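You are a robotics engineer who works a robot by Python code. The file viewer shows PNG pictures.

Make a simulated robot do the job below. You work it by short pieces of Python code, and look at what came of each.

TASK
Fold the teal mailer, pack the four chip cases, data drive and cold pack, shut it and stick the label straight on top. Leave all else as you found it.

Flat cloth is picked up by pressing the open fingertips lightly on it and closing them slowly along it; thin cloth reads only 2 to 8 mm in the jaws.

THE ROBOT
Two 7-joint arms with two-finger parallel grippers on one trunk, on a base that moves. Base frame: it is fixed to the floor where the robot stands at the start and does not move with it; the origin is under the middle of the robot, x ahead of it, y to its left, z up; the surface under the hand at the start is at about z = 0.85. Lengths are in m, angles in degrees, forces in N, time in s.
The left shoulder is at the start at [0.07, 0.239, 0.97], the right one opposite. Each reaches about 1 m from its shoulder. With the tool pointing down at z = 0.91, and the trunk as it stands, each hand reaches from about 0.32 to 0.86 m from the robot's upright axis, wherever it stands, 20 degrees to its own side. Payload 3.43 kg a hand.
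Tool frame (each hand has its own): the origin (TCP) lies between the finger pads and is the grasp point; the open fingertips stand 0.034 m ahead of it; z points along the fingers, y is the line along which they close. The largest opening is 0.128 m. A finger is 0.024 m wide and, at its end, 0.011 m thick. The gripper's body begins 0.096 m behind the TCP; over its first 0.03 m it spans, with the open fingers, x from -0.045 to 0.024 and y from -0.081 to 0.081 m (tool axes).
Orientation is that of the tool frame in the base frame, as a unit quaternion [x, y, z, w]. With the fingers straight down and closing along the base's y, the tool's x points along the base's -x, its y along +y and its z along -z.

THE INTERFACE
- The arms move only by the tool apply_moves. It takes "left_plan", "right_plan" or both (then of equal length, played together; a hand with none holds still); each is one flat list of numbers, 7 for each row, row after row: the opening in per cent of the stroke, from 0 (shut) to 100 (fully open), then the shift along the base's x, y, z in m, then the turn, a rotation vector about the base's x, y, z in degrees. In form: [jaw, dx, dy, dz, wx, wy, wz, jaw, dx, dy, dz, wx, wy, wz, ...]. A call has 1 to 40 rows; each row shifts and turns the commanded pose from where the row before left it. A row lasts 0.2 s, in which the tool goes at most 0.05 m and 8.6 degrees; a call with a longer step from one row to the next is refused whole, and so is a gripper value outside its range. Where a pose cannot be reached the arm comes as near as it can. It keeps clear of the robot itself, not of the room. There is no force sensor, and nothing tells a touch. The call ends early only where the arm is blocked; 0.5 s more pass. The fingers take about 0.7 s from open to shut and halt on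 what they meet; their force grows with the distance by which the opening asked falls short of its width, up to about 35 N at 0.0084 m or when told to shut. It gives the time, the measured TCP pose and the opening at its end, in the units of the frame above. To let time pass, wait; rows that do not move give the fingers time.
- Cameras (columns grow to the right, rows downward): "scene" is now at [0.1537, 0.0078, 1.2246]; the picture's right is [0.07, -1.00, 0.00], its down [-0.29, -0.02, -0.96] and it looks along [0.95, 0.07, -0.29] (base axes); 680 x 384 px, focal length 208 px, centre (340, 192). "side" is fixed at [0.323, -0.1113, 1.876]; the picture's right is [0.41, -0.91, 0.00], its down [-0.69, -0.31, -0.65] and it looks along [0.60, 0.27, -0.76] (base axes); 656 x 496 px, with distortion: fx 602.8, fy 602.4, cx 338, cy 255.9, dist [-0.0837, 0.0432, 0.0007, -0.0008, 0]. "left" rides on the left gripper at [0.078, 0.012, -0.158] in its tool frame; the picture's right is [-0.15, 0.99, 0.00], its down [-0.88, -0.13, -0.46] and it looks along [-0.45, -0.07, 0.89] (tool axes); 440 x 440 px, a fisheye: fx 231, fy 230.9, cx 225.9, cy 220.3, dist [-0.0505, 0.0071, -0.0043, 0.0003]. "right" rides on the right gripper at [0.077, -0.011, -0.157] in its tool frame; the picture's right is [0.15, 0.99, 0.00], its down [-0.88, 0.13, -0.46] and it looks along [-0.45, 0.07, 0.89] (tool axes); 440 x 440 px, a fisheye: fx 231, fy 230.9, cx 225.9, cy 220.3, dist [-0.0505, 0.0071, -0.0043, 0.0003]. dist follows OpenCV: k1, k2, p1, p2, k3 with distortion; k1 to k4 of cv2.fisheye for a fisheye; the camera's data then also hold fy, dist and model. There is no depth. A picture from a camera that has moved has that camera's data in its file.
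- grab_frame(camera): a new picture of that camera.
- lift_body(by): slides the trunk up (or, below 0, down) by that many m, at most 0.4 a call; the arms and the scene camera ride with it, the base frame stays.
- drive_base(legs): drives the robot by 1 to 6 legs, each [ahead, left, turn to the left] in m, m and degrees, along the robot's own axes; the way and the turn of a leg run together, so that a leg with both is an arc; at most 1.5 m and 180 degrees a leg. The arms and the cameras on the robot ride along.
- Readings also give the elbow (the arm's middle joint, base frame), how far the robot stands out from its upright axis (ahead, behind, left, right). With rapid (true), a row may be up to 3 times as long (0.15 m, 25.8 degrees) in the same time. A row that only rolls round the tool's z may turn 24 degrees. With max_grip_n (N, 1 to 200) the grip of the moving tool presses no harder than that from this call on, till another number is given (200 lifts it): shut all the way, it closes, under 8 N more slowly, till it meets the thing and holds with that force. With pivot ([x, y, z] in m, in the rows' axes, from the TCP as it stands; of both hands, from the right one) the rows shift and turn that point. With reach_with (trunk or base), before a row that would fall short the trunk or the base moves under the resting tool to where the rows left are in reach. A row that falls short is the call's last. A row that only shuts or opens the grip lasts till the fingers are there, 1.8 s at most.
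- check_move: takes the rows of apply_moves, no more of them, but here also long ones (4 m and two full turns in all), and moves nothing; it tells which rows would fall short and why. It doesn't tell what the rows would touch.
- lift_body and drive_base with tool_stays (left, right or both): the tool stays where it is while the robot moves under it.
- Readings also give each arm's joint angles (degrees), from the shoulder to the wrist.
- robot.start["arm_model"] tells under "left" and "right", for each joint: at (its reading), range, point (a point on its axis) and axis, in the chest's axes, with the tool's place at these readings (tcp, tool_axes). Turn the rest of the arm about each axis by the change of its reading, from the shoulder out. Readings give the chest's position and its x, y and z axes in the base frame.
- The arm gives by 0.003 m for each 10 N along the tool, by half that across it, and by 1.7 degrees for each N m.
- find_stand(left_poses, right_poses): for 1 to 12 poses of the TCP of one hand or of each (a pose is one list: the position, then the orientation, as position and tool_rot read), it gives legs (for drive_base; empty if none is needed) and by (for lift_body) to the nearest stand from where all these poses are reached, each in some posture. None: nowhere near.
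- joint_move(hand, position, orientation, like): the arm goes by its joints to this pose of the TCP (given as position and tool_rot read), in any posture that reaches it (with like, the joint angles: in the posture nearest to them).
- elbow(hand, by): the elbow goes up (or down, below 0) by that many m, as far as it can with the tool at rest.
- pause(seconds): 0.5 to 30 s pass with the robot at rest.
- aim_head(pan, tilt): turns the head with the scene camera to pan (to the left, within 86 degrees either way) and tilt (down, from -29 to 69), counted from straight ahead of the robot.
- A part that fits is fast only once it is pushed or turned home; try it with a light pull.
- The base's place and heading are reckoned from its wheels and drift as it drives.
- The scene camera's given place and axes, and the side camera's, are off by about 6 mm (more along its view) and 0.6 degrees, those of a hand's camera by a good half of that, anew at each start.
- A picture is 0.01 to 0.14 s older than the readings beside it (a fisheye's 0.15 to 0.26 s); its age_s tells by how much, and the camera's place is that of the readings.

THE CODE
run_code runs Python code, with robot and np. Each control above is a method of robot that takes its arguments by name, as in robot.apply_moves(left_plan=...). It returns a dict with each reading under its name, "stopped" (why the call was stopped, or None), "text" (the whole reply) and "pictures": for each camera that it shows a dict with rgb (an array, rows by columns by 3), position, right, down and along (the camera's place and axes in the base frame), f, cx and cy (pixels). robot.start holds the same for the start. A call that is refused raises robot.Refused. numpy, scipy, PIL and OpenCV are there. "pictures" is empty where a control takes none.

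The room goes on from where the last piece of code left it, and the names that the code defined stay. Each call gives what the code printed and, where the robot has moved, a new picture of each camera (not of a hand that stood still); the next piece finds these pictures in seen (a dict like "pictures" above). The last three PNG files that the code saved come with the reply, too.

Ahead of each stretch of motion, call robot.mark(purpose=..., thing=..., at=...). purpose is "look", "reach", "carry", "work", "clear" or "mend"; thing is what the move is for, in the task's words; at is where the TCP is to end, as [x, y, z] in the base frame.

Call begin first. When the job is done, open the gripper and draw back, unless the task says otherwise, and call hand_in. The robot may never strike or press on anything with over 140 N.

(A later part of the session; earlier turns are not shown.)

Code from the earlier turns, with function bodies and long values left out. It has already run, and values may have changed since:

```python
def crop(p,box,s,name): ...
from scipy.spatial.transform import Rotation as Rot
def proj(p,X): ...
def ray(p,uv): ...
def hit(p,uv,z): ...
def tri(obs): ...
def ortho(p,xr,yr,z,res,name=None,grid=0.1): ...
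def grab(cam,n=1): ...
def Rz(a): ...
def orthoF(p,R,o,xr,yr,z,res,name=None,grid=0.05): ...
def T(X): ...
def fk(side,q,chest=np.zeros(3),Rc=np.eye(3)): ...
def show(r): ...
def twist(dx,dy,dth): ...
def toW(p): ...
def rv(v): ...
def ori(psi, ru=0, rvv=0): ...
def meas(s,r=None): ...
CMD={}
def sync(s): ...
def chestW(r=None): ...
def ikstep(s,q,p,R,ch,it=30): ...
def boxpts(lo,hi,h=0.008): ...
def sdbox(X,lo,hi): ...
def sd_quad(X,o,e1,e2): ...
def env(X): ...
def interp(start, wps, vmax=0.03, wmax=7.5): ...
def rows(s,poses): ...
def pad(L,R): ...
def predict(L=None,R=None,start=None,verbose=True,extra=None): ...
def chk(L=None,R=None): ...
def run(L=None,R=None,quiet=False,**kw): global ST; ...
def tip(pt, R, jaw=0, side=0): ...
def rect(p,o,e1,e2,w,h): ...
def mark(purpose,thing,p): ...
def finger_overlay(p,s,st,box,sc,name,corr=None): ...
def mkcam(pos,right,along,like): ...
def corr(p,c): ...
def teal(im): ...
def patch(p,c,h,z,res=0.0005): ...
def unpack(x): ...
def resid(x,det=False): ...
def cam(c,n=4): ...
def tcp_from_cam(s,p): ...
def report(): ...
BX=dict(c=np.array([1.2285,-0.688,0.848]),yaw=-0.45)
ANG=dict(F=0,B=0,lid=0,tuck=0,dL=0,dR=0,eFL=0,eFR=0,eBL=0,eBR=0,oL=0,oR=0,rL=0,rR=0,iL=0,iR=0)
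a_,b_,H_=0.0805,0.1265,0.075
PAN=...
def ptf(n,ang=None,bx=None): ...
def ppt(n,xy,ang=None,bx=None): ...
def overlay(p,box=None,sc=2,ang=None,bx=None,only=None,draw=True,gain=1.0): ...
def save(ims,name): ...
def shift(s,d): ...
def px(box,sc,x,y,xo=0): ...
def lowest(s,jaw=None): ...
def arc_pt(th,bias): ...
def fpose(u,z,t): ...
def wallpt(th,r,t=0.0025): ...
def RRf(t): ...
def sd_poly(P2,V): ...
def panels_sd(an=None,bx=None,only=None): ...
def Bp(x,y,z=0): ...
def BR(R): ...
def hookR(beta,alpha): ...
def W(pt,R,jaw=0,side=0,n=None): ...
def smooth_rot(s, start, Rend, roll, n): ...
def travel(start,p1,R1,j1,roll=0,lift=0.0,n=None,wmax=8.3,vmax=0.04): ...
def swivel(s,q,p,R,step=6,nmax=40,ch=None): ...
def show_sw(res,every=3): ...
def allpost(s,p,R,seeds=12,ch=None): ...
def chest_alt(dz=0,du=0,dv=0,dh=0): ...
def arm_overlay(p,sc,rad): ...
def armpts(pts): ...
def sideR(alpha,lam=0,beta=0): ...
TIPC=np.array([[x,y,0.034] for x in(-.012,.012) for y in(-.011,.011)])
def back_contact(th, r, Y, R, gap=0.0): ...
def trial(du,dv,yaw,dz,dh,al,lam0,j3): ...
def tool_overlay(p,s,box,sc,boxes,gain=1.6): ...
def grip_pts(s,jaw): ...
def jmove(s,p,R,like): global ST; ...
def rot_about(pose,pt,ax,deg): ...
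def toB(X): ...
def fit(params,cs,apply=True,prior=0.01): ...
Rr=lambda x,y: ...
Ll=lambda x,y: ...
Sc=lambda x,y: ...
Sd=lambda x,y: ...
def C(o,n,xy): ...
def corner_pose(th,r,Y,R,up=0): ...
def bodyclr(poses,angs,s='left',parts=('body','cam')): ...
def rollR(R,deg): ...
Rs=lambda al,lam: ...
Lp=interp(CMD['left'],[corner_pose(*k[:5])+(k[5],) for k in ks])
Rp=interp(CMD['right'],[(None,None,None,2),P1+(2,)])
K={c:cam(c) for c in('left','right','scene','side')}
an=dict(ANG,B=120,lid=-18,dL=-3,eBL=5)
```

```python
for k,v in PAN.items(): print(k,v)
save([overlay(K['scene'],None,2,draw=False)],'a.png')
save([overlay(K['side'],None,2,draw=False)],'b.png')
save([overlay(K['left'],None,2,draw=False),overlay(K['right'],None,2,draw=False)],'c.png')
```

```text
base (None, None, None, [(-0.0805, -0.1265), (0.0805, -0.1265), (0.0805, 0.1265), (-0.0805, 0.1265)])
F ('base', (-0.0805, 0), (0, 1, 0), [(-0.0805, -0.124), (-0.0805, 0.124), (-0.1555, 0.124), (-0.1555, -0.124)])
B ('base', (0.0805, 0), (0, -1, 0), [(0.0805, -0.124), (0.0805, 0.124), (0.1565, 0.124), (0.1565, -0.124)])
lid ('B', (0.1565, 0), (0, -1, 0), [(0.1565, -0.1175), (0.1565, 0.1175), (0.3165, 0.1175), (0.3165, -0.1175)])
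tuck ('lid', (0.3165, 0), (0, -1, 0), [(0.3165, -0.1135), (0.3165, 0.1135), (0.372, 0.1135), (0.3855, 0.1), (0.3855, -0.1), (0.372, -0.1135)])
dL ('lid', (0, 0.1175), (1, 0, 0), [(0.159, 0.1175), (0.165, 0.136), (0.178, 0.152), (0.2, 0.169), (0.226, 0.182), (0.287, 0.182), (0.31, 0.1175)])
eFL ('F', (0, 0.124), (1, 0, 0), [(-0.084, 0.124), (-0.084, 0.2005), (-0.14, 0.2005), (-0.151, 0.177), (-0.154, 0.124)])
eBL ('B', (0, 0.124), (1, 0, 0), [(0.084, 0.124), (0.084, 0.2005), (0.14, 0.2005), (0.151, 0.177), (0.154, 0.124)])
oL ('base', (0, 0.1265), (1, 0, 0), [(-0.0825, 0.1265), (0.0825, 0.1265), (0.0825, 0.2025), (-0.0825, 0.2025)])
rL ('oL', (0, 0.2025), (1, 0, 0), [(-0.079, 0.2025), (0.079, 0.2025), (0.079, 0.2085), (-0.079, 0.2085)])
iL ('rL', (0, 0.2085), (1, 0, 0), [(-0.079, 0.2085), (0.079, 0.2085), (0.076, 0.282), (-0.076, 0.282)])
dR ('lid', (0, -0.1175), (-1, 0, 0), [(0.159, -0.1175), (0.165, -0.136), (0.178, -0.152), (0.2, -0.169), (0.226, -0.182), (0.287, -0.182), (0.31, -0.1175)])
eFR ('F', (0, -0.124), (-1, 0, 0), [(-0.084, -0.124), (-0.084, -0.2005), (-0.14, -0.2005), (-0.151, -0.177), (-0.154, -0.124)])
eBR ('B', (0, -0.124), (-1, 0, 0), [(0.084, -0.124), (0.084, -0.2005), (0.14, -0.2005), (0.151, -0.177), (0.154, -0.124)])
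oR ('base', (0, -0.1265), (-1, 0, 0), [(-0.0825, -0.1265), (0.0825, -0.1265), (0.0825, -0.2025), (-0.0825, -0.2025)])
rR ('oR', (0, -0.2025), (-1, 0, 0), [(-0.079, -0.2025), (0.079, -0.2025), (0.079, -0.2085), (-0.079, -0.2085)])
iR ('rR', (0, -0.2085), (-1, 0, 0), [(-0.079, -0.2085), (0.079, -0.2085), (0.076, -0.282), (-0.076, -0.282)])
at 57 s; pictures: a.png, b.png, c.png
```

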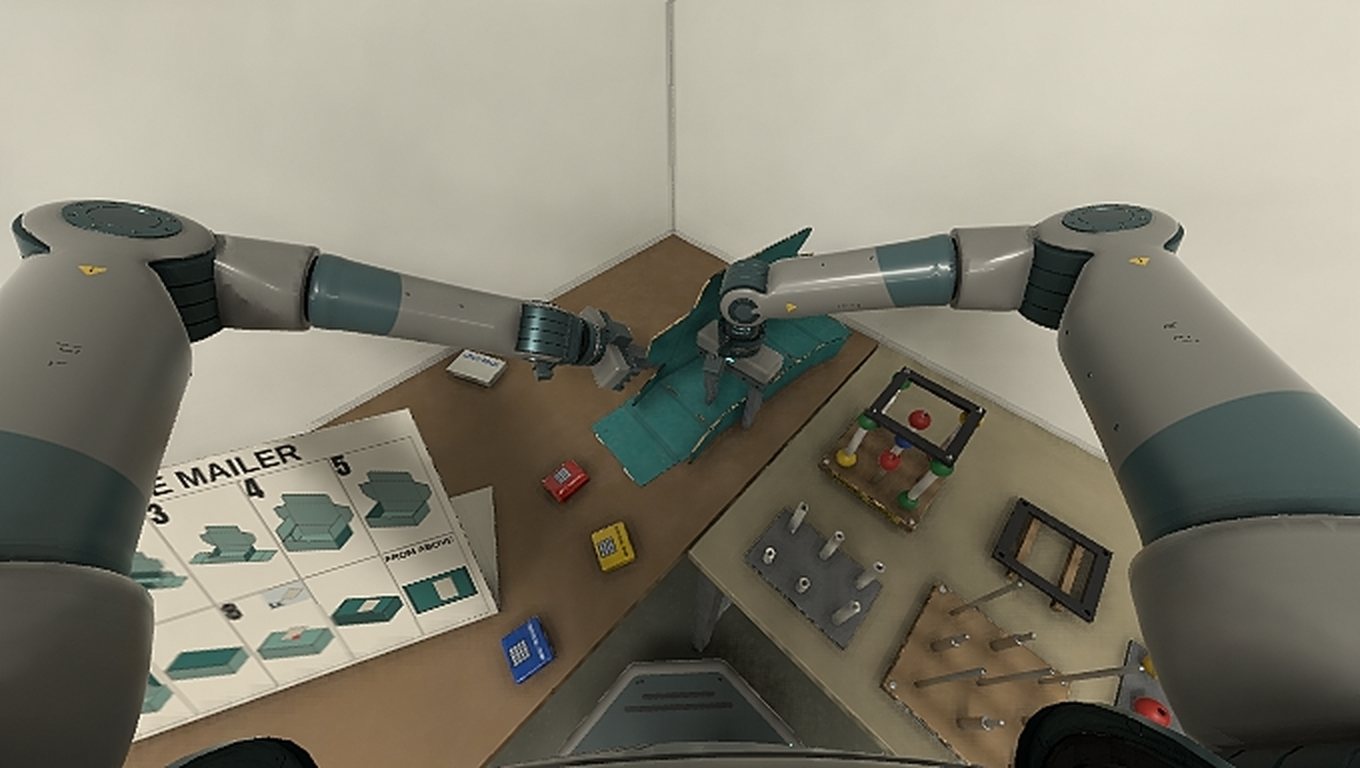

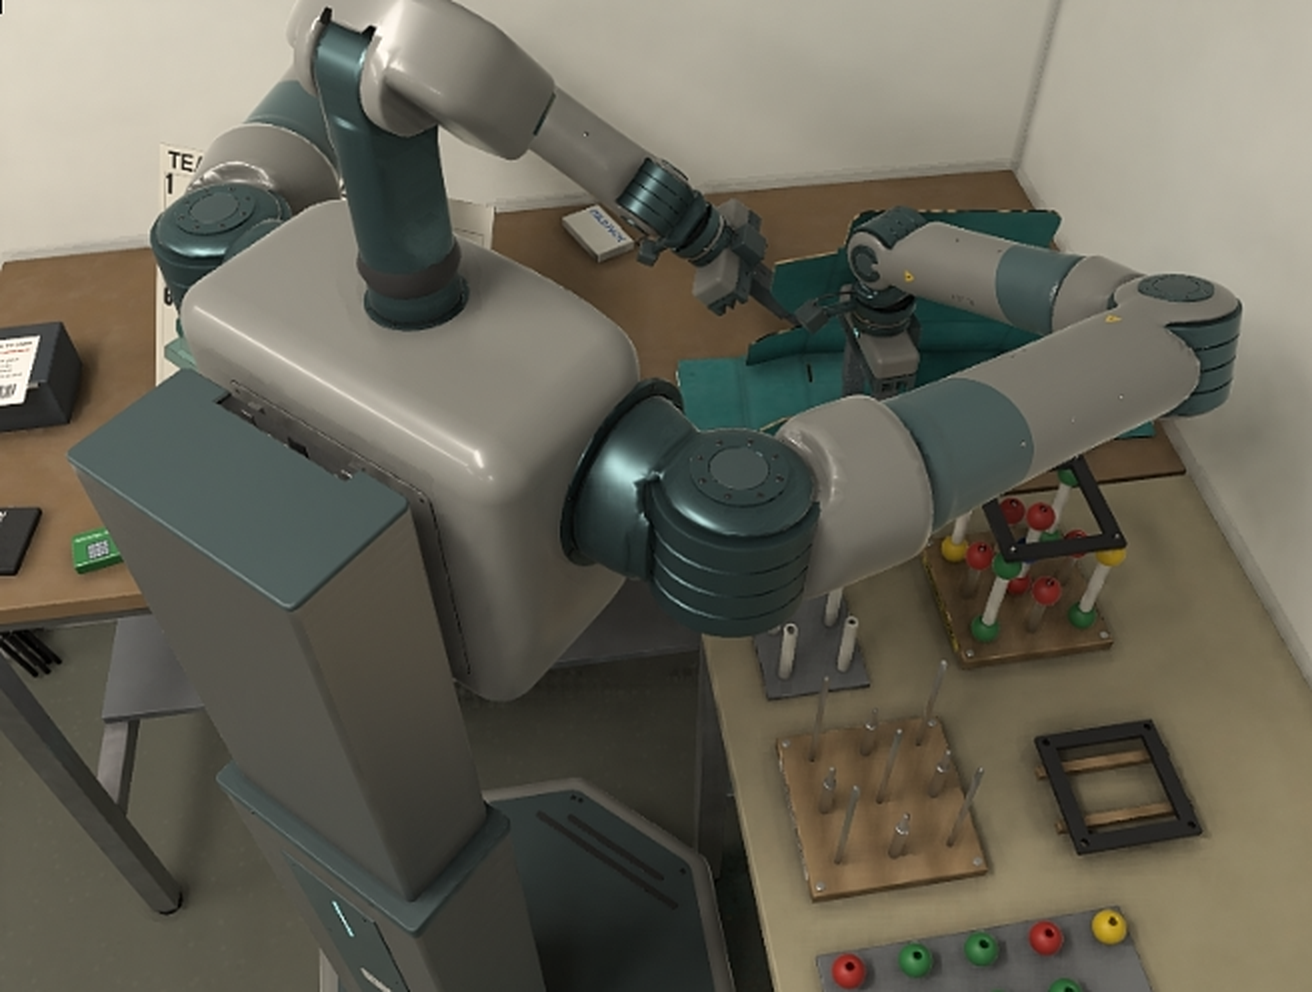

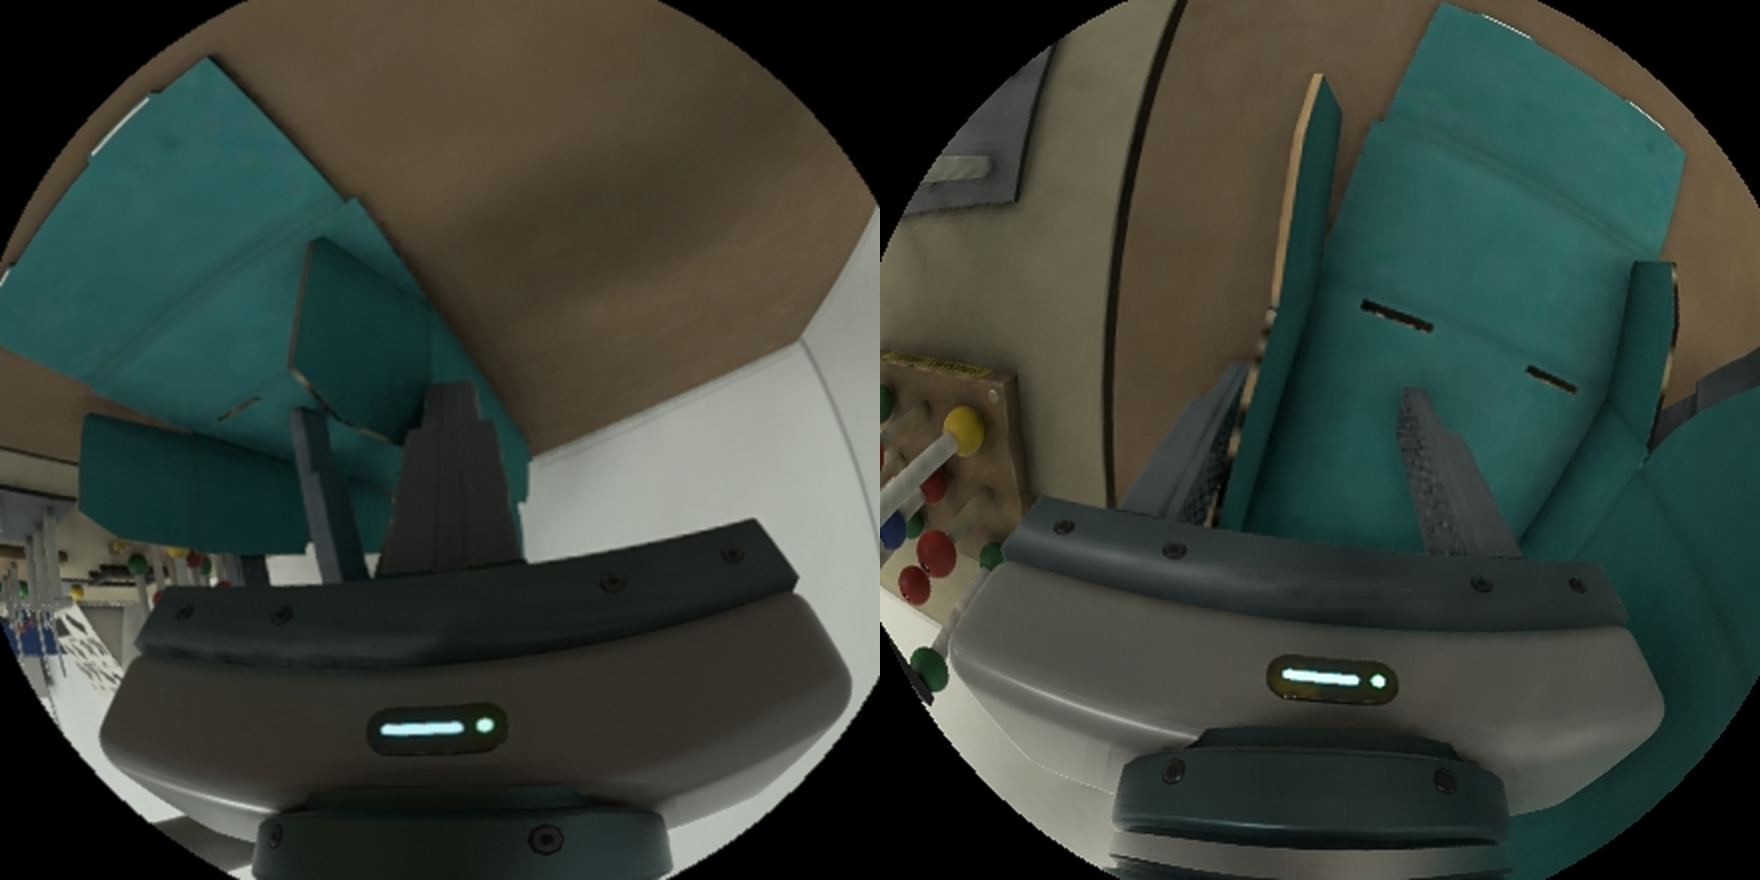

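```python
print(a_, TIPC, CMD['left'][0], toB(CMD['left'][0]), toB(CMD['right'][0]), CMD['right'][2])
def hingeframe(th):
    a=np.radians(th); return Bp(a_,0,0), np.stack([BR(np.array([np.cos(a),0,np.sin(a)])),BR(np.array([0,1.,0])),BR(np.array([-np.sin(a),0,np.cos(a)]))],1)
def roll_path(pose,frames,Rlist,pts=TIPC,sub=6):
    # no-slip rolling of the fingertip corners on a moving plane; frames: list of (origin, axes[e,y,n_in]); first frame belongs to pose
    p,R,j=pose; out=[]; info=[]
    for k in range(1,len(frames)):
        o0,A0=frames[k-1]; o1,A1=frames[k]; R0=R; R1=Rlist[k-1]
        dA=Rot.from_matrix(A1@A0.T).as_rotvec(); dR=Rot.from_matrix(R1@R0.T).as_rotvec(); o,A=o0,A0
        for m in range(1,sub+1):
            Q=(pts@R.T+p-o)@A; i=np.argmax(Q[:,2]); q=Q[i]
            o=o0+(o1-o0)*m/sub; A=Rot.from_rotvec(dA*m/sub).as_matrix()@A0; R=Rot.from_rotvec(dR*m/sub).as_matrix()@R0
            p=o+A@q-R@pts[i]; Q2=(pts@R.T+p-o)@A; p=p-A[:,2]*(Q2[:,2].max()-q[2])
        out.append((p.copy(),R,j)); info.append(q.round(4))
    return out,info
ths=[123,123.5,126,129,132,135,138,142,146,151,156,161,165,168]
Rl=[Rs(44+(60-44)*(t-123)/45,6+(-10-6)*(t-123)/45) for t in ths[1:]]
Lp,info=roll_path(CMD['left'],[hingeframe(t) for t in ths],Rl)
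for t,i in zip(ths[1:],info): print(t,i)
p0,R0,j0=CMD['right']; dB=lambda x,y,z: BR(np.array([x,y,z]))
Rp=[(p0+dB(0,0,.012),R0,j0),(p0+dB(-.02,0,.042),R0,j0),(p0+dB(-.04,0,.072),R0,j0),(p0+dB(-.06,0,.107),R0,j0)]
park=tip(Bp(-0.205,0.03,0.235),R0)
Rp+=interp(Rp[-1],[(park,R0,40)],vmax=0.04)
_=predict(Lp,Rp)
L2,R2,n=pad(Lp,Rp)
angs=[dict(B=t-4,lid=-3,dL=-5,dR=0,eBL=3,F=75) for t in ths[1:]]
bodyclr(L2,angs,'left'); print(); bodyclr(R2,angs,'right',('body','cam','fp','fm'))
chk(Lp,Rp)
```

```text
0.0805 [[-0.012 -0.011  0.034]
 [-0.012  0.011  0.034]
 [ 0.012 -0.011  0.034]
 [ 0.012  0.011  0.034]] [ 1.2959 -0.5828  0.9241] [0.0692 0.1418 0.0736] [-0.0641  0.0816  0.0295] 55.0
123.5 [ 0.0443  0.1278 -0.0048]
126 [ 0.0443  0.1278 -0.0048]
129 [ 0.0443  0.1278 -0.0048]
132 [ 0.0443  0.1278 -0.0048]
135 [ 0.0443  0.1278 -0.0048]
138 [ 0.0443  0.1278 -0.0048]
142 [ 0.0443  0.1278 -0.0048]
146 [ 0.0443  0.1278 -0.0048]
151 [ 0.0443  0.1278 -0.0048]
156 [ 0.0443  0.1278 -0.0048]
161 [ 0.0443  0.1278 -0.0048]
165 [ 0.0443  0.1278 -0.0048]
168 [ 0.0443  0.1278 -0.0048]
rows 13 close: {'larm:sign': (0.059, 0), 'r:model': (0.036, 6)}
  left q [  97.   16. -128.  106. -134.   42. -137.] elbow [ 1.394 -0.248  1.303] ikerr 0.0
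  right q [108.  48. -99. 121. -78.  88. -67.] elbow [ 0.703 -0.796  1.363] ikerr 0.0
    {'B': 119.5, 'lid': -3, 'dL': -5, 'dR': 0, 'eBL': 3, 'F': 75} {'body': ('dL', 0.025), 'cam': ('iL', 0.106)}
    {'B': 122, 'lid': -3, 'dL': -5, 'dR': 0, 'eBL': 3, 'F': 75} {'body': ('dL', 0.024), 'cam': ('iL', 0.108)}
    {'B': 125, 'lid': -3, 'dL': -5, 'dR': 0, 'eBL': 3, 'F': 75} {'body': ('dL', 0.023), 'cam': ('iL', 0.11)}
    {'B': 128, 'lid': -3, 'dL': -5, 'dR': 0, 'eBL': 3, 'F': 75} {'body': ('dL', 0.023), 'cam': ('iL', 0.111)}
    {'B': 131, 'lid': -3, 'dL': -5, 'dR': 0, 'eBL': 3, 'F': 75} {'body': ('dL', 0.023), 'cam': ('iL', 0.113)}
    {'B': 134, 'lid': -3, 'dL': -5, 'dR': 0, 'eBL': 3, 'F': 75} {'body': ('dL', 0.024), 'cam': ('iL', 0.115)}
    {'B': 138, 'lid': -3, 'dL': -5, 'dR': 0, 'eBL': 3, 'F': 75} {'body': ('dL', 0.027), 'cam': ('iL', 0.117)}
    {'B': 142, 'lid': -3, 'dL': -5, 'dR': 0, 'eBL': 3, 'F': 75} {'body': ('dL', 0.032), 'cam': ('iL', 0.12)}
    {'B': 147, 'lid': -3, 'dL': -5, 'dR': 0, 'eBL': 3, 'F': 75} {'body': ('dL', 0.039), 'cam': ('iL', 0.122)}
    {'B': 152, 'lid': -3, 'dL': -5, 'dR': 0, 'eBL': 3, 'F': 75} {'body': ('dL', 0.046), 'cam': ('iL', 0.125)}
    {'B': 157, 'lid': -3, 'dL': -5, 'dR': 0, 'eBL': 3, 'F': 75} {'body': ('dL', 0.054), 'cam': ('iL', 0.127)}
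    {'B': 161, 'lid': -3, 'dL': -5, 'dR': 0, 'eBL': 3, 'F': 75} {'body': ('dL', 0.059), 'cam': ('iL', 0.128)}
    {'B': 164, 'lid': -3, 'dL': -5, 'dR': 0, 'eBL': 3, 'F': 75} {'body': ('dL', 0.063), 'cam': ('iL', 0.129)}

    {'B': 119.5, 'lid': -3, 'dL': -5, 'dR': 0, 'eBL': 3, 'F': 75} {'body': ('tuck', -0.001), 'cam': ('tuck', 0.035), 'fp': ('base', 0.005), 'fm': ('F', -0.001)}
    {'B': 122, 'lid': -3, 'dL': -5, 'dR': 0, 'eBL': 3, 'F': 75} {'body': ('tuck', -0.001), 'cam': ('tuck', 0.035), 'fp': ('lid', 0.002), 'fm': ('F', 0.015)}
    {'B': 125, 'lid': -3, 'dL': -5, 'dR': 0, 'eBL': 3, 'F': 75} {'body': ('lid', -0.001), 'cam': ('tuck', 0.04), 'fp': ('tuck', -0.001), 'fm': ('F', 0.036)}
    {'B': 128, 'lid': -3, 'dL': -5, 'dR': 0, 'eBL': 3, 'F': 75} {'body': ('tuck', -0.001), 'cam': ('tuck', 0.063), 'fp': ('tuck', -0.001), 'fm': ('tuck', 0.056)}
    {'B': 131, 'lid': -3, 'dL': -5, 'dR': 0, 'eBL': 3, 'F': 75} {'body': ('tuck', 0.019), 'cam': ('tuck', 0.086), 'fp': ('tuck', -0.001), 'fm': ('tuck', 0.058)}
    {'B': 134, 'lid': -3, 'dL': -5, 'dR': 0, 'eBL': 3, 'F': 75} {'body': ('tuck', 0.056), 'cam': ('tuck', 0.117), 'fp': ('tuck', -0.001), 'fm': ('tuck', 0.061)}
    {'B': 138, 'lid': -3, 'dL': -5, 'dR': 0, 'eBL': 3, 'F': 75} {'body': ('tuck', 0.097), 'cam': ('tuck', 0.156), 'fp': ('tuck', -0.001), 'fm': ('tuck', 0.06)}
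    {'B': 142, 'lid': -3, 'dL': -5, 'dR': 0, 'eBL': 3, 'F': 75} {'body': ('tuck', 0.139), 'cam': ('tuck', 0.197), 'fp': ('tuck', 0.009), 'fm': ('tuck', 0.061)}
    {'B': 147, 'lid': -3, 'dL': -5, 'dR': 0, 'eBL': 3, 'F': 75} {'body': ('tuck', 0.187), 'cam': ('tuck', 0.244), 'fp': ('tuck', 0.057), 'fm': ('tuck', 0.083)}
    {'B': 152, 'lid': -3, 'dL': -5, 'dR': 0, 'eBL': 3, 'F': 75} {'body': ('tuck', 0.21), 'cam': ('tuck', 0.264), 'fp': ('tuck', 0.08), 'fm': ('tuck', 0.092)}
    {'B': 157, 'lid': -3, 'dL': -5, 'dR': 0, 'eBL': 3, 'F': 75} {'body': ('tuck', 0.233), 'cam': ('tuck', 0.287), 'fp': ('tuck', 0.104), 'fm': ('tuck', 0.109)}
    {'B': 161, 'lid': -3, 'dL': -5, 'dR': 0, 'eBL': 3, 'F': 75} {'body': ('tuck', 0.253), 'cam': ('tuck', 0.307), 'fp': ('tuck', 0.125), 'fm': ('tuck', 0.126)}
    {'B': 164, 'lid': -3, 'dL': -5, 'dR': 0, 'eBL': 3, 'F': 75} {'body': ('tuck', 0.268), 'cam': ('tuck', 0.322), 'fp': ('tuck', 0.14), 'fm': ('tuck', 0.14)}
check: every row is in reach
at 57 s; pictures: scene, side
```

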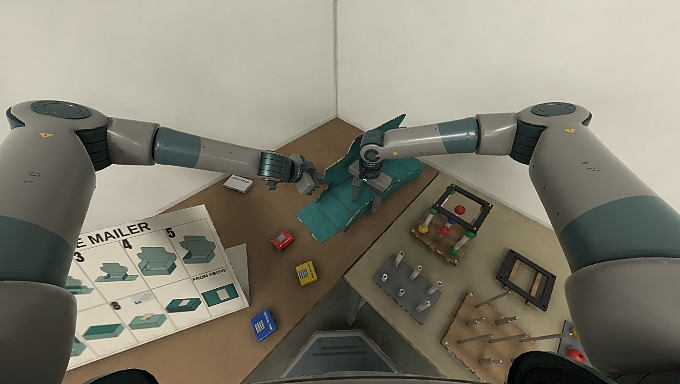

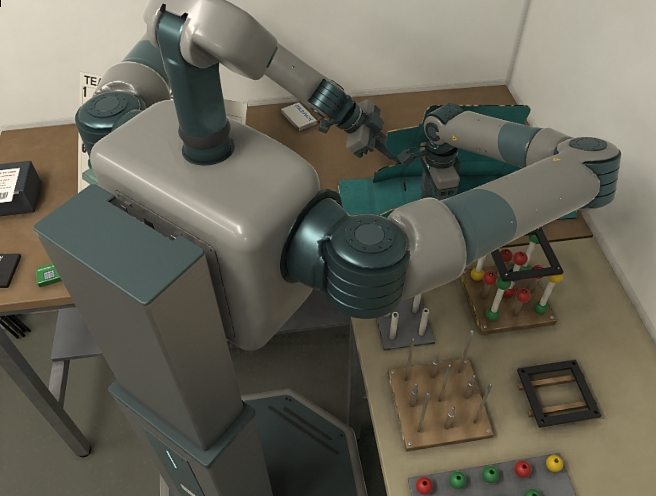

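```python
ths=[123,123.3,123.6,124,125,127,130,134,138,143]
fR=lambda t: Rs(44+(60-44)*(t-123)/45,6+(-12-6)*(t-123)/45)
Lp,info=roll_path(CMD['left'],[hingeframe(t) for t in ths],[fR(t) for t in ths[1:]])
Rp=[(p0+dB(-.002,0,.013),R0,j0),(p0+dB(-.02,0,.045),R0,j0),(p0+dB(-.04,0,.08),R0,j0),(p0+dB(-.065,0,.118),R0,50),(p0+dB(-.095,-.005,.152),R0,45),(p0+dB(-.12,-.012,.185),R0,40)]
park=tip(Bp(-0.205,0.05,0.24),R0)
Rp+=interp(Rp[-1],[(park,R0,40)],vmax=0.03)
_=predict(Lp,Rp)
L2,R2,n=pad(Lp,Rp)
bodyclr(R2,[dict(B=t-4,lid=-6,dL=-5,dR=0,eBL=3,F=75) for t in ths[1:]],'right',('body','cam','fp','fm'))
mark('work','teal mailer: back wall',Lp[-1][0])
run(Lp,Rp)
```

```text
rows 9 close: {'larm:sign': (0.059, 2), 'r:model': (0.034, 5)}
  left q [  94.   25. -124.  107. -140.   33. -137.] elbow [ 1.424 -0.19   1.282] ikerr 0.0001
  right q [108.  47. -99. 123. -77.  88. -64.] elbow [ 0.713 -0.794  1.368] ikerr 0.0
    {'B': 119.3, 'lid': -6, 'dL': -5, 'dR': 0, 'eBL': 3, 'F': 75} {'body': ('lid', -0.001), 'cam': ('tuck', 0.043), 'fp': ('base', 0.006), 'fm': ('F', -0.001)}
    {'B': 119.6, 'lid': -6, 'dL': -5, 'dR': 0, 'eBL': 3, 'F': 75} {'body': ('lid', -0.001), 'cam': ('tuck', 0.049), 'fp': ('lid', 0.017), 'fm': ('F', 0.015)}
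    {'B': 120, 'lid': -6, 'dL': -5, 'dR': 0, 'eBL': 3, 'F': 75} {'body': ('tuck', -0.001), 'cam': ('tuck', 0.064), 'fp': ('tuck', 0.019), 'fm': ('F', 0.036)}
    {'B': 121, 'lid': -6, 'dL': -5, 'dR': 0, 'eBL': 3, 'F': 75} {'body': ('tuck', -0.001), 'cam': ('tuck', 0.087), 'fp': ('tuck', 0.024), 'fm': ('F', 0.071)}
    {'B': 123, 'lid': -6, 'dL': -5, 'dR': 0, 'eBL': 3, 'F': 75} {'body': ('tuck', 0.021), 'cam': ('tuck', 0.118), 'fp': ('tuck', 0.045), 'fm': ('F', 0.113)}
    {'B': 126, 'lid': -6, 'dL': -5, 'dR': 0, 'eBL': 3, 'F': 75} {'body': ('tuck', 0.058), 'cam': ('tuck', 0.15), 'fp': ('tuck', 0.059), 'fm': ('tuck', 0.127)}
    {'B': 130, 'lid': -6, 'dL': -5, 'dR': 0, 'eBL': 3, 'F': 75} {'body': ('tuck', 0.083), 'cam': ('tuck', 0.166), 'fp': ('tuck', 0.049), 'fm': ('tuck', 0.116)}
    {'B': 134, 'lid': -6, 'dL': -5, 'dR': 0, 'eBL': 3, 'F': 75} {'body': ('tuck', 0.113), 'cam': ('tuck', 0.188), 'fp': ('tuck', 0.045), 'fm': ('tuck', 0.106)}
    {'B': 139, 'lid': -6, 'dL': -5, 'dR': 0, 'eBL': 3, 'F': 75} {'body': ('tuck', 0.15), 'cam': ('tuck', 0.217), 'fp': ('tuck', 0.039), 'fm': ('tuck', 0.096)}
t 60.0
  left p [ 1.2778 -0.5865  0.9177] dev [-0.7 -0.8  0.5] cam [1.2 1.3 0.4] deg [0.  0.  0.3] open 0.0 q [  94   26 -124  109 -141   34 -137] el [ 1.43 -0.19  1.28]
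  right p [ 1.0137 -0.6513  1.1252] dev [-1.3 -1.6  0.7] cam [-2.5 -2.4 -0.9] deg [ 0.3 -0.2  0.1] open 0.0511 q [109  47 -98 123 -76  88 -64] el [ 0.71 -0.79  1.37]
at 60 s; pictures: scene, right, left, side
```

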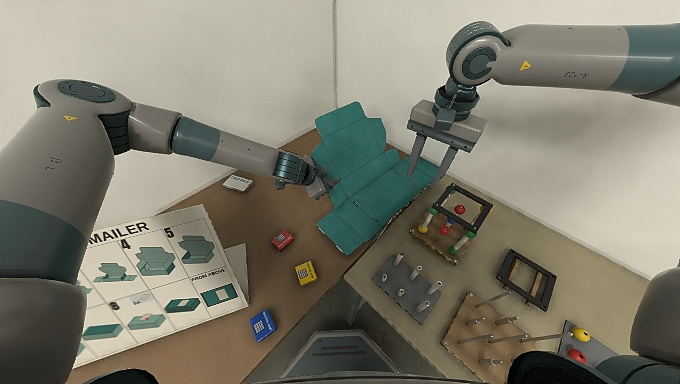

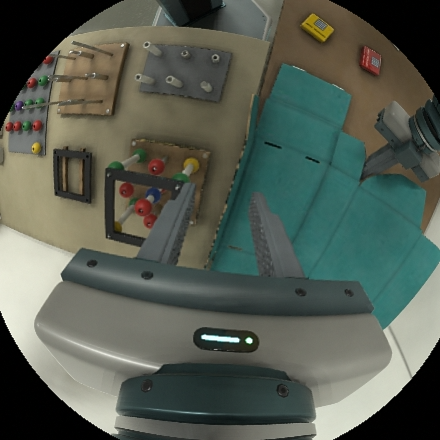

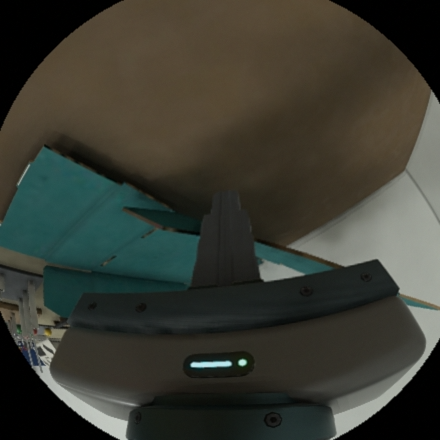

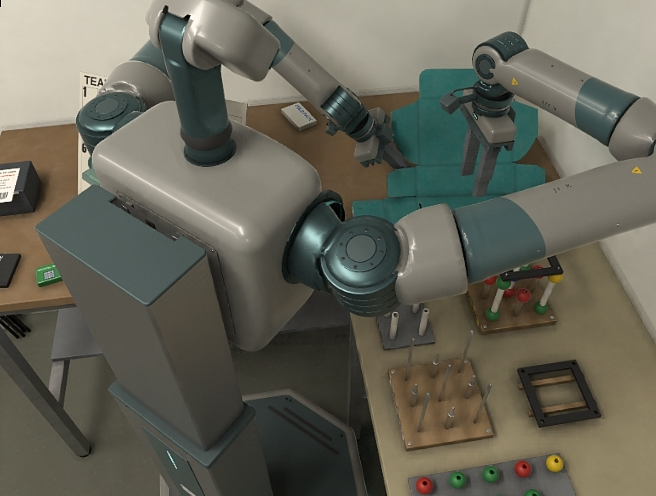

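```python
for c in ['scene','side','left','right']: K[c]=cam(c,4)
save([overlay(K['right'],(180,40,440,340),3.4,draw=False,gain=1.3),overlay(K['left'],(0,100,440,340),2,draw=False,gain=1.5)],'a.png')
save([overlay(K['scene'],(280,80,480,280),4,draw=False,gain=1.3),overlay(K['side'],(330,50,590,250),3.4,draw=False,gain=1.3)],'b.png')
```

```text
at 60 s; pictures: a.png, b.png
```

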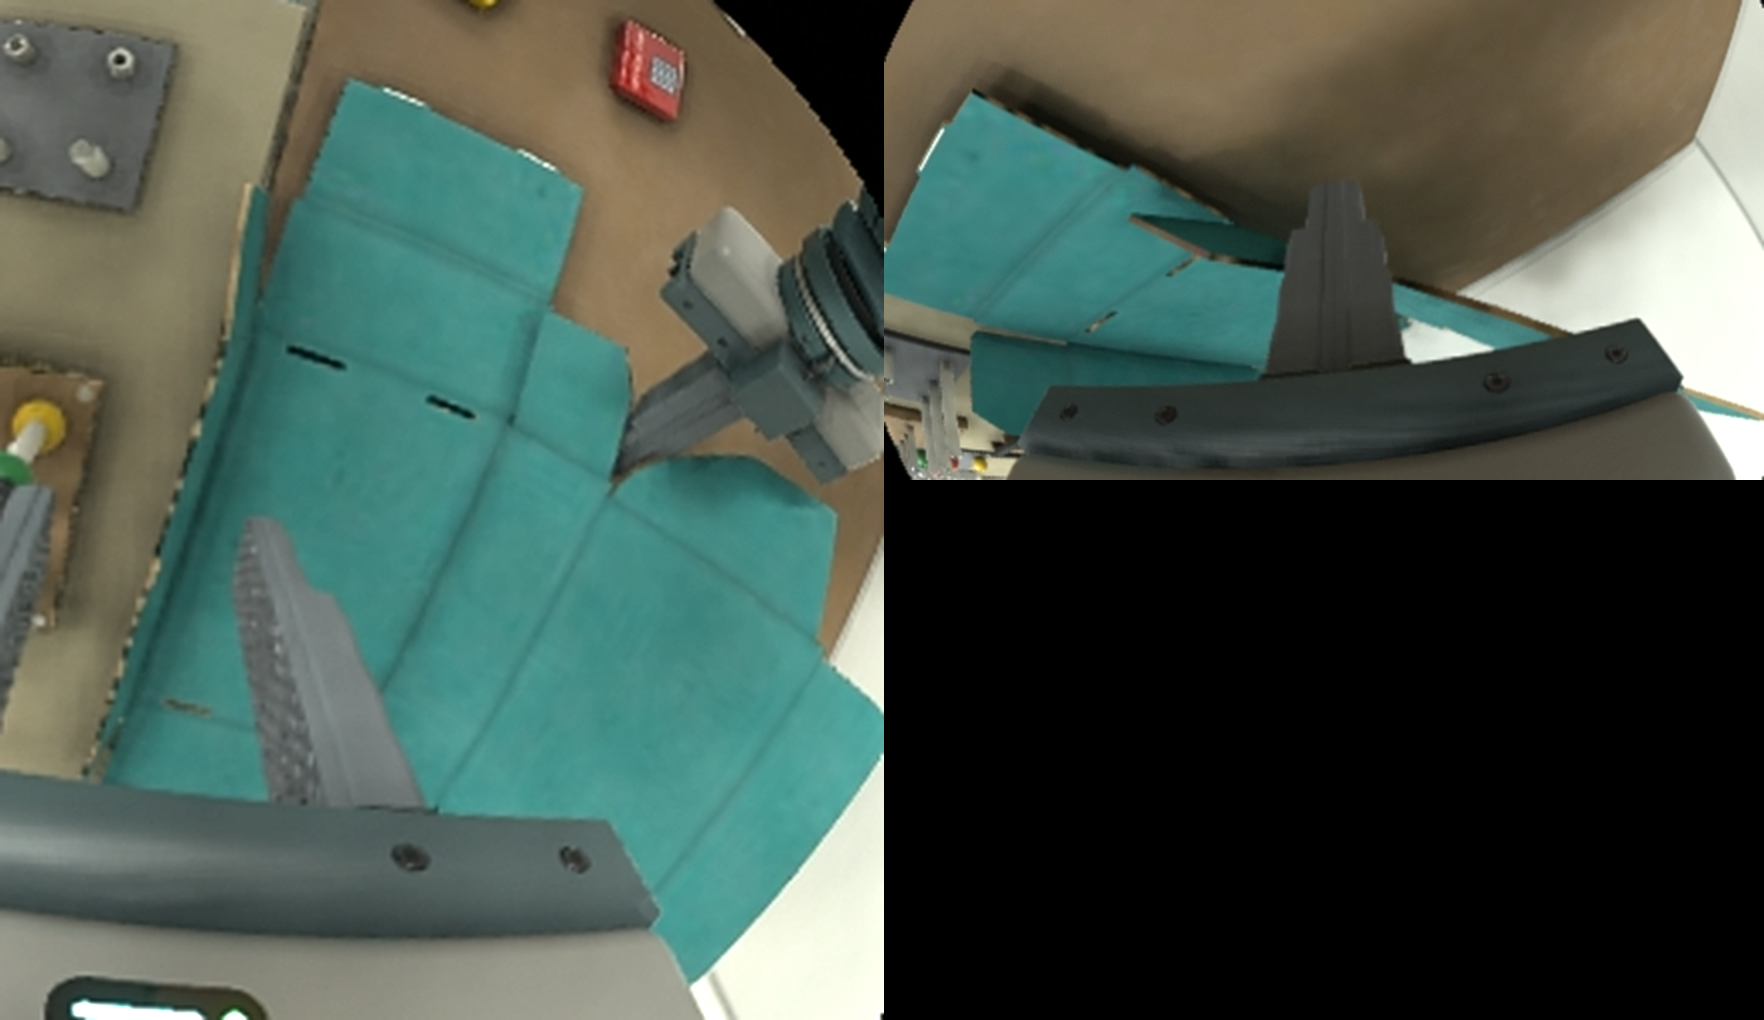

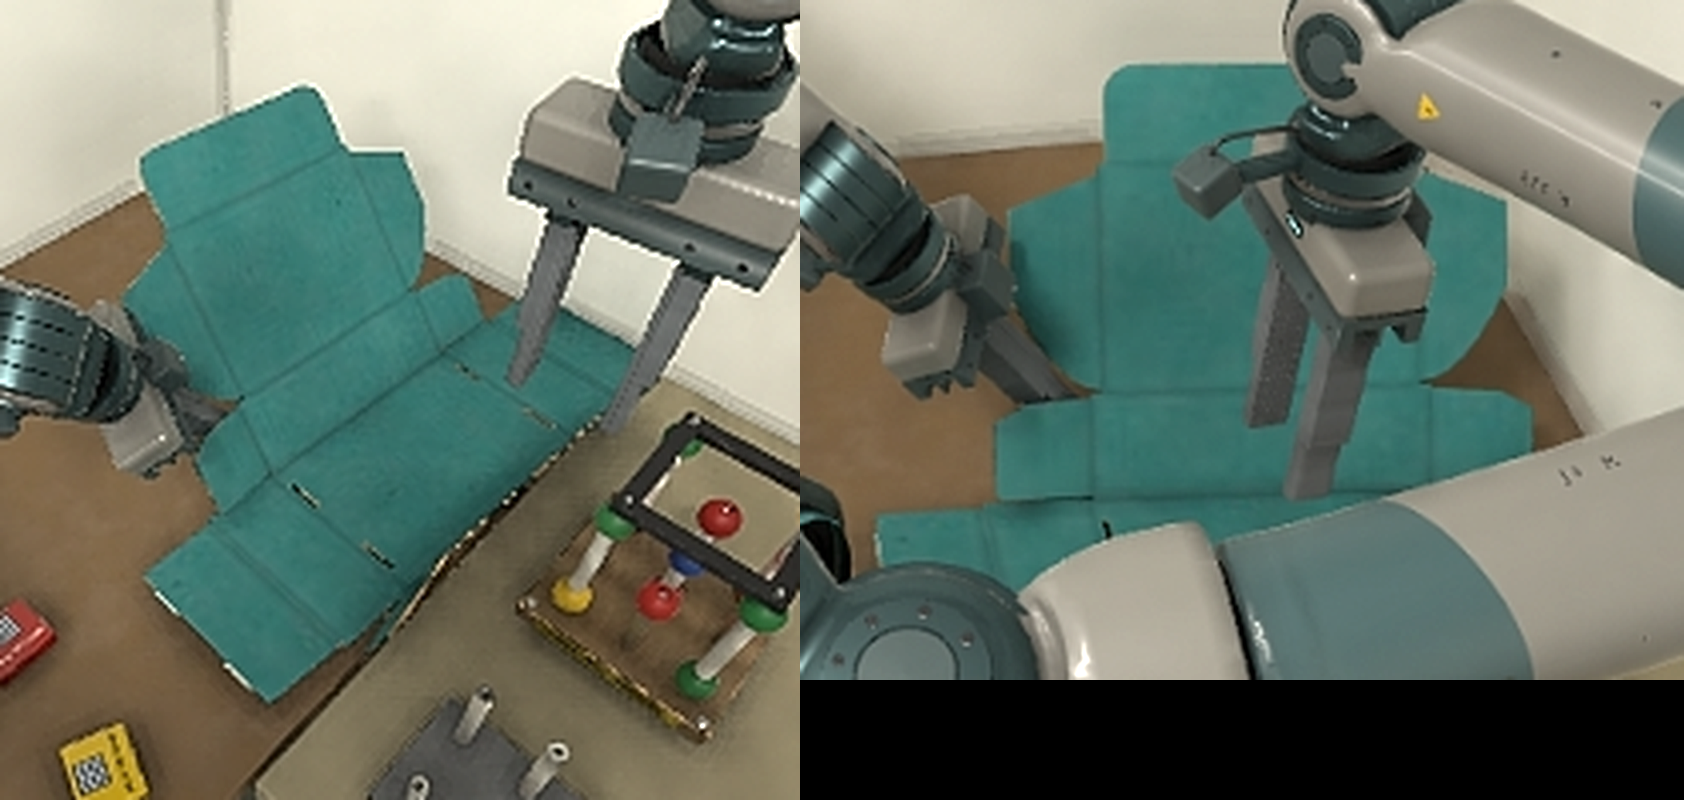

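```python
def mk(c,box,sc,xo=0): return lambda x,y:(K[c],px(box,sc,x,y,xo))
r_=mk('right',(180,40),3.4); l_=mk('left',(0,100),2,884); s_=mk('scene',(280,80),4); d_=mk('side',(330,50),3.4,800)
cs=[C(r_(349,79),'iL',(-.076,.282)),C(r_(582,186),'iL',(.076,.282)),C(r_(316,358),'base',(-.043,.122)),C(r_(450,407),'base',(.043,.122)),C(r_(188,708),'base',(-.043,-.122)),
C(r_(628,346),'eBL',(.14,.2005)),C(r_(836,514),'dL',(.287,.182)),C(r_(820,650),'lid',(.3135,.1155)),C(r_(247,183),'eFL',(-.14,.2005)),C(r_(612,492),'B',(.1565,.12)),
C(l_(975,92),'iL',(.076,.282)),C(l_(1130,216),'eBL',(.14,.2005)),C(l_(1101,322),'base',(-.043,.122)),C(l_(1133,166),'oL',(.0825,.2025)),
C(s_(145,579),'iL',(.076,.282)),C(s_(270,703),'iL',(-.076,.282)),C(s_(305,495),'base',(.043,.122)),C(s_(378,554),'base',(-.043,.122)),C(s_(467,371),'base',(.043,-.122)),C(s_(540,418),'base',(-.043,-.122)),C(s_(405,153),'dR',(.287,-.182)),C(s_(122,303),'dL',(.287,.182)),C(s_(517,301),'iR',(.076,-.282)),
C(d_(878,516),'iL',(.076,.282)),C(d_(1008,214),'dL',(.287,.182)),C(d_(1506,203),'dR',(.287,-.182)),C(d_(996,424),'eBL',(.14,.2005)),C(d_(1531,406),'eBR',(.14,-.2005)),C(d_(1094,392),'B',(.1565,.124)),C(d_(1430,386),'B',(.1565,-.124))]
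ANG.update(B=50,lid=0,F=75,eBL=0,dL=0,dR=0); BX['c'][0]=1.15
fit(['x','y','z','yaw','rx','ry','B','lid','eBL','eBR','dL','dR','F','oL','oR'],cs)
save([overlay(K['right'],(180,40,440,340),3.4,gain=1.3),overlay(K['left'],(0,100,440,340),2,gain=1.5)],'a.png')
save([overlay(K['scene'],(280,80,480,280),4,gain=1.3),overlay(K['side'],(330,50,590,250),3.4,gain=1.3)],'b.png')
print(ppt('iL',[(-.076,.282),(.076,.282)]),ppt('iR',[(-.076,-.282),(.076,-.282)]),ppt('F',[(-.1555,.124),(-.1555,-.124)]),ppt('eFR',(-.14,-.2)))
```

```text
x 1131.8±0.8, y -737.8±0.5, z 853.7±0.9, yaw -2.6±0.2, rx 1.8±0.3, ry 2.5±0.6, B 53.2±3.4, lid 1.6±5.8, eBL 4.0±2.7, eBR 1.1±4.4, dL -10.2±7.4, dR -6.1±5.5, F 68.1±1.6, oL 1.4±0.6, oR -4.0±1.8 
 res [ 0.1 -0.   0.1  1.5  0.6  0.2  0.2 -0.   0.4  0.6  0.2  1.1 -0.6 -0.3
 -0.8 -0.5 -0.2  0.6 -2.4 -0.7 -1.9 -0.1 41.8  0.9 -1.5 -0.5 -1.1 -1.3
 -0.  -1.   0.6 -1.   0.2  0.8  0.1  0.2  0.4  0.6 -0.1 -0.5 -0.3 -0.6
 -0.1 -0.6  2.4  0.5 -0.1  0.2  0.1 -0.3  0.  -1.  -1.7  0.8  0.  -0.4
  0.2  1.9  0.1 -0.2]
[[ 1.0691 -0.453   0.8695]
 [ 1.2208 -0.4598  0.8629]] [[ 1.0425 -1.0152  0.8374]
 [ 1.1942 -1.022   0.8308]] [[ 1.0322 -0.6114  0.9317]
 [ 1.0208 -0.859   0.924 ]] [ 1.0028 -0.9306  0.9002]
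at 60 s; pictures: a.png, b.png
```

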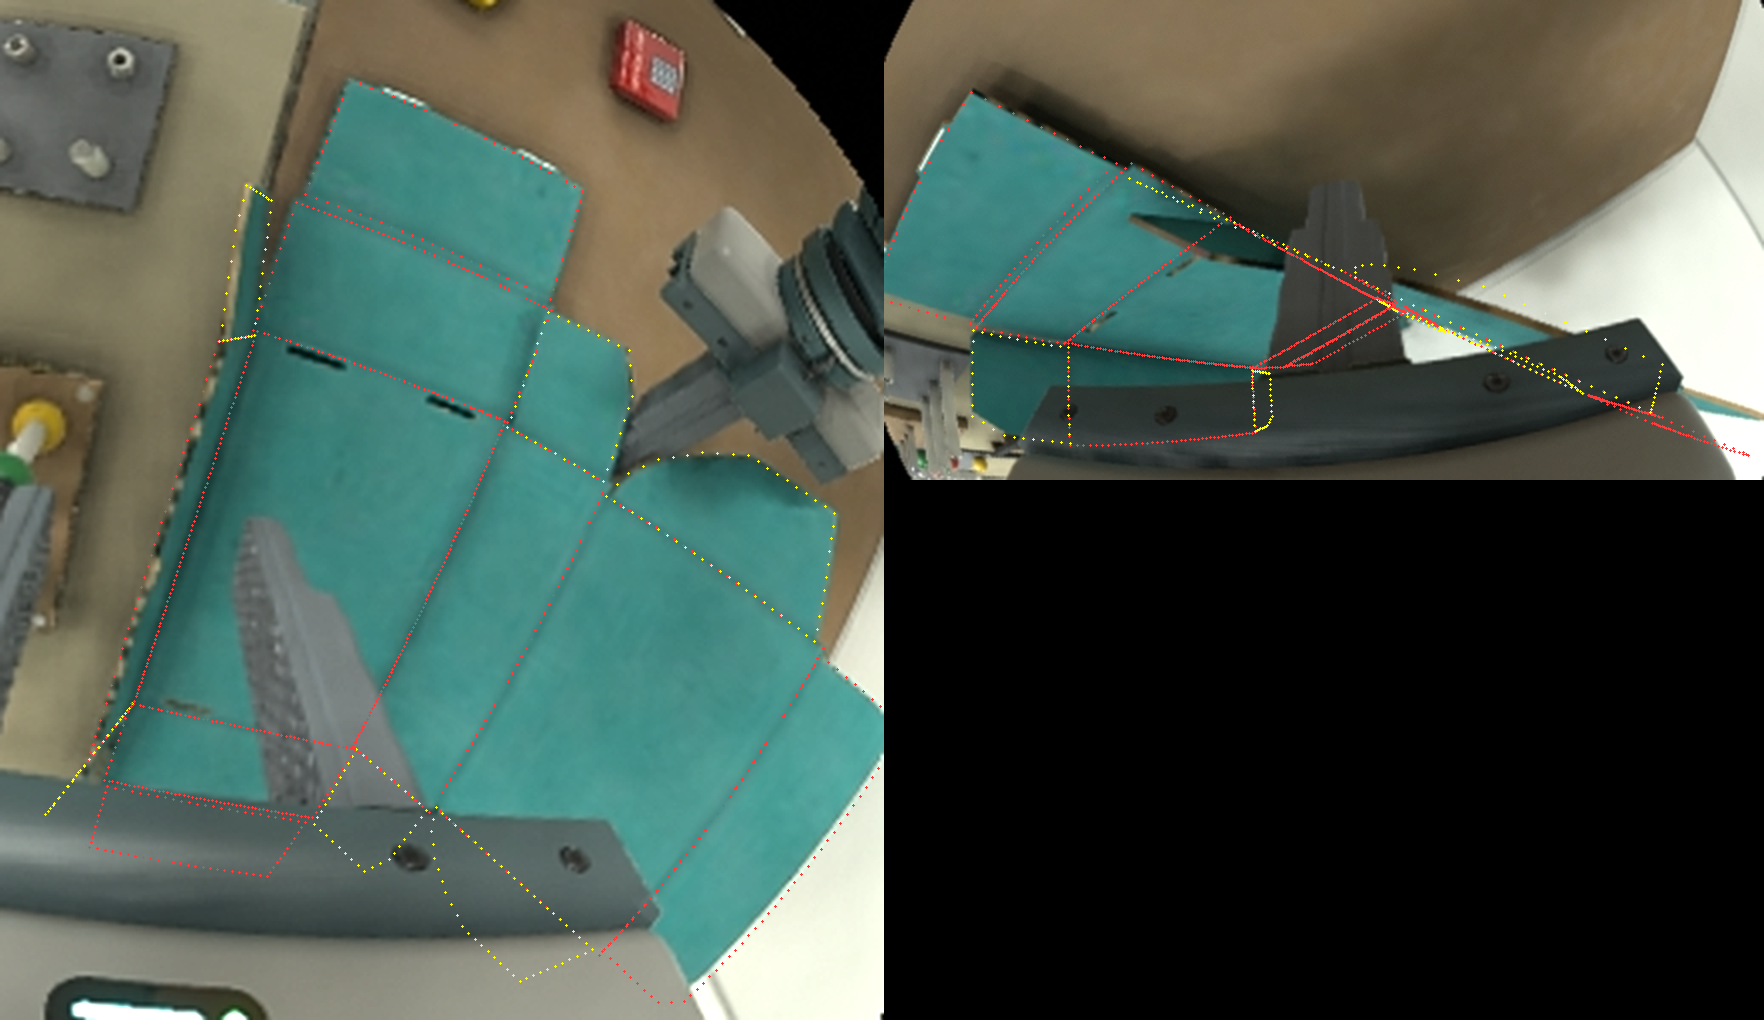

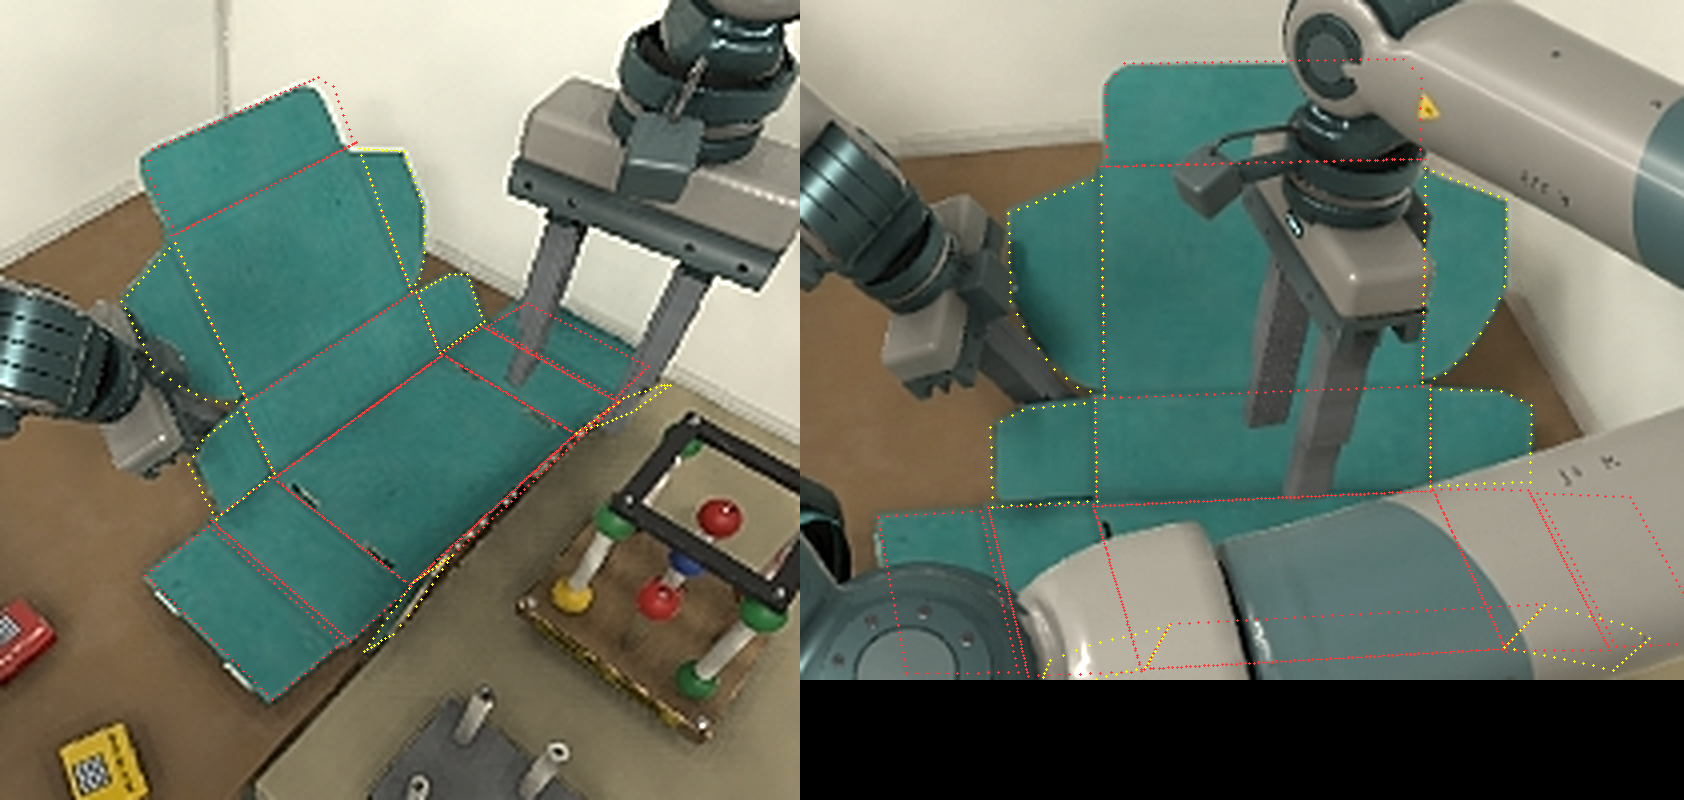

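```python
print(toB(K['left']['position']), toB(meas('left')[0]+meas('left')[1][:,2]*0.034))
save([overlay(K['left'],(60,130,400,320),5,draw=False,gain=1.8)],'a.png')
save([overlay(K['right'],(310,110,420,220),8,draw=False,gain=1.4),overlay(K['scene'],(305,160,365,220),14,draw=False,gain=1.4)],'b.png')
```

```text
[0.1788 0.3106 0.1414] [0.1398 0.1364 0.0376]
at 60 s; pictures: a.png, b.png
```

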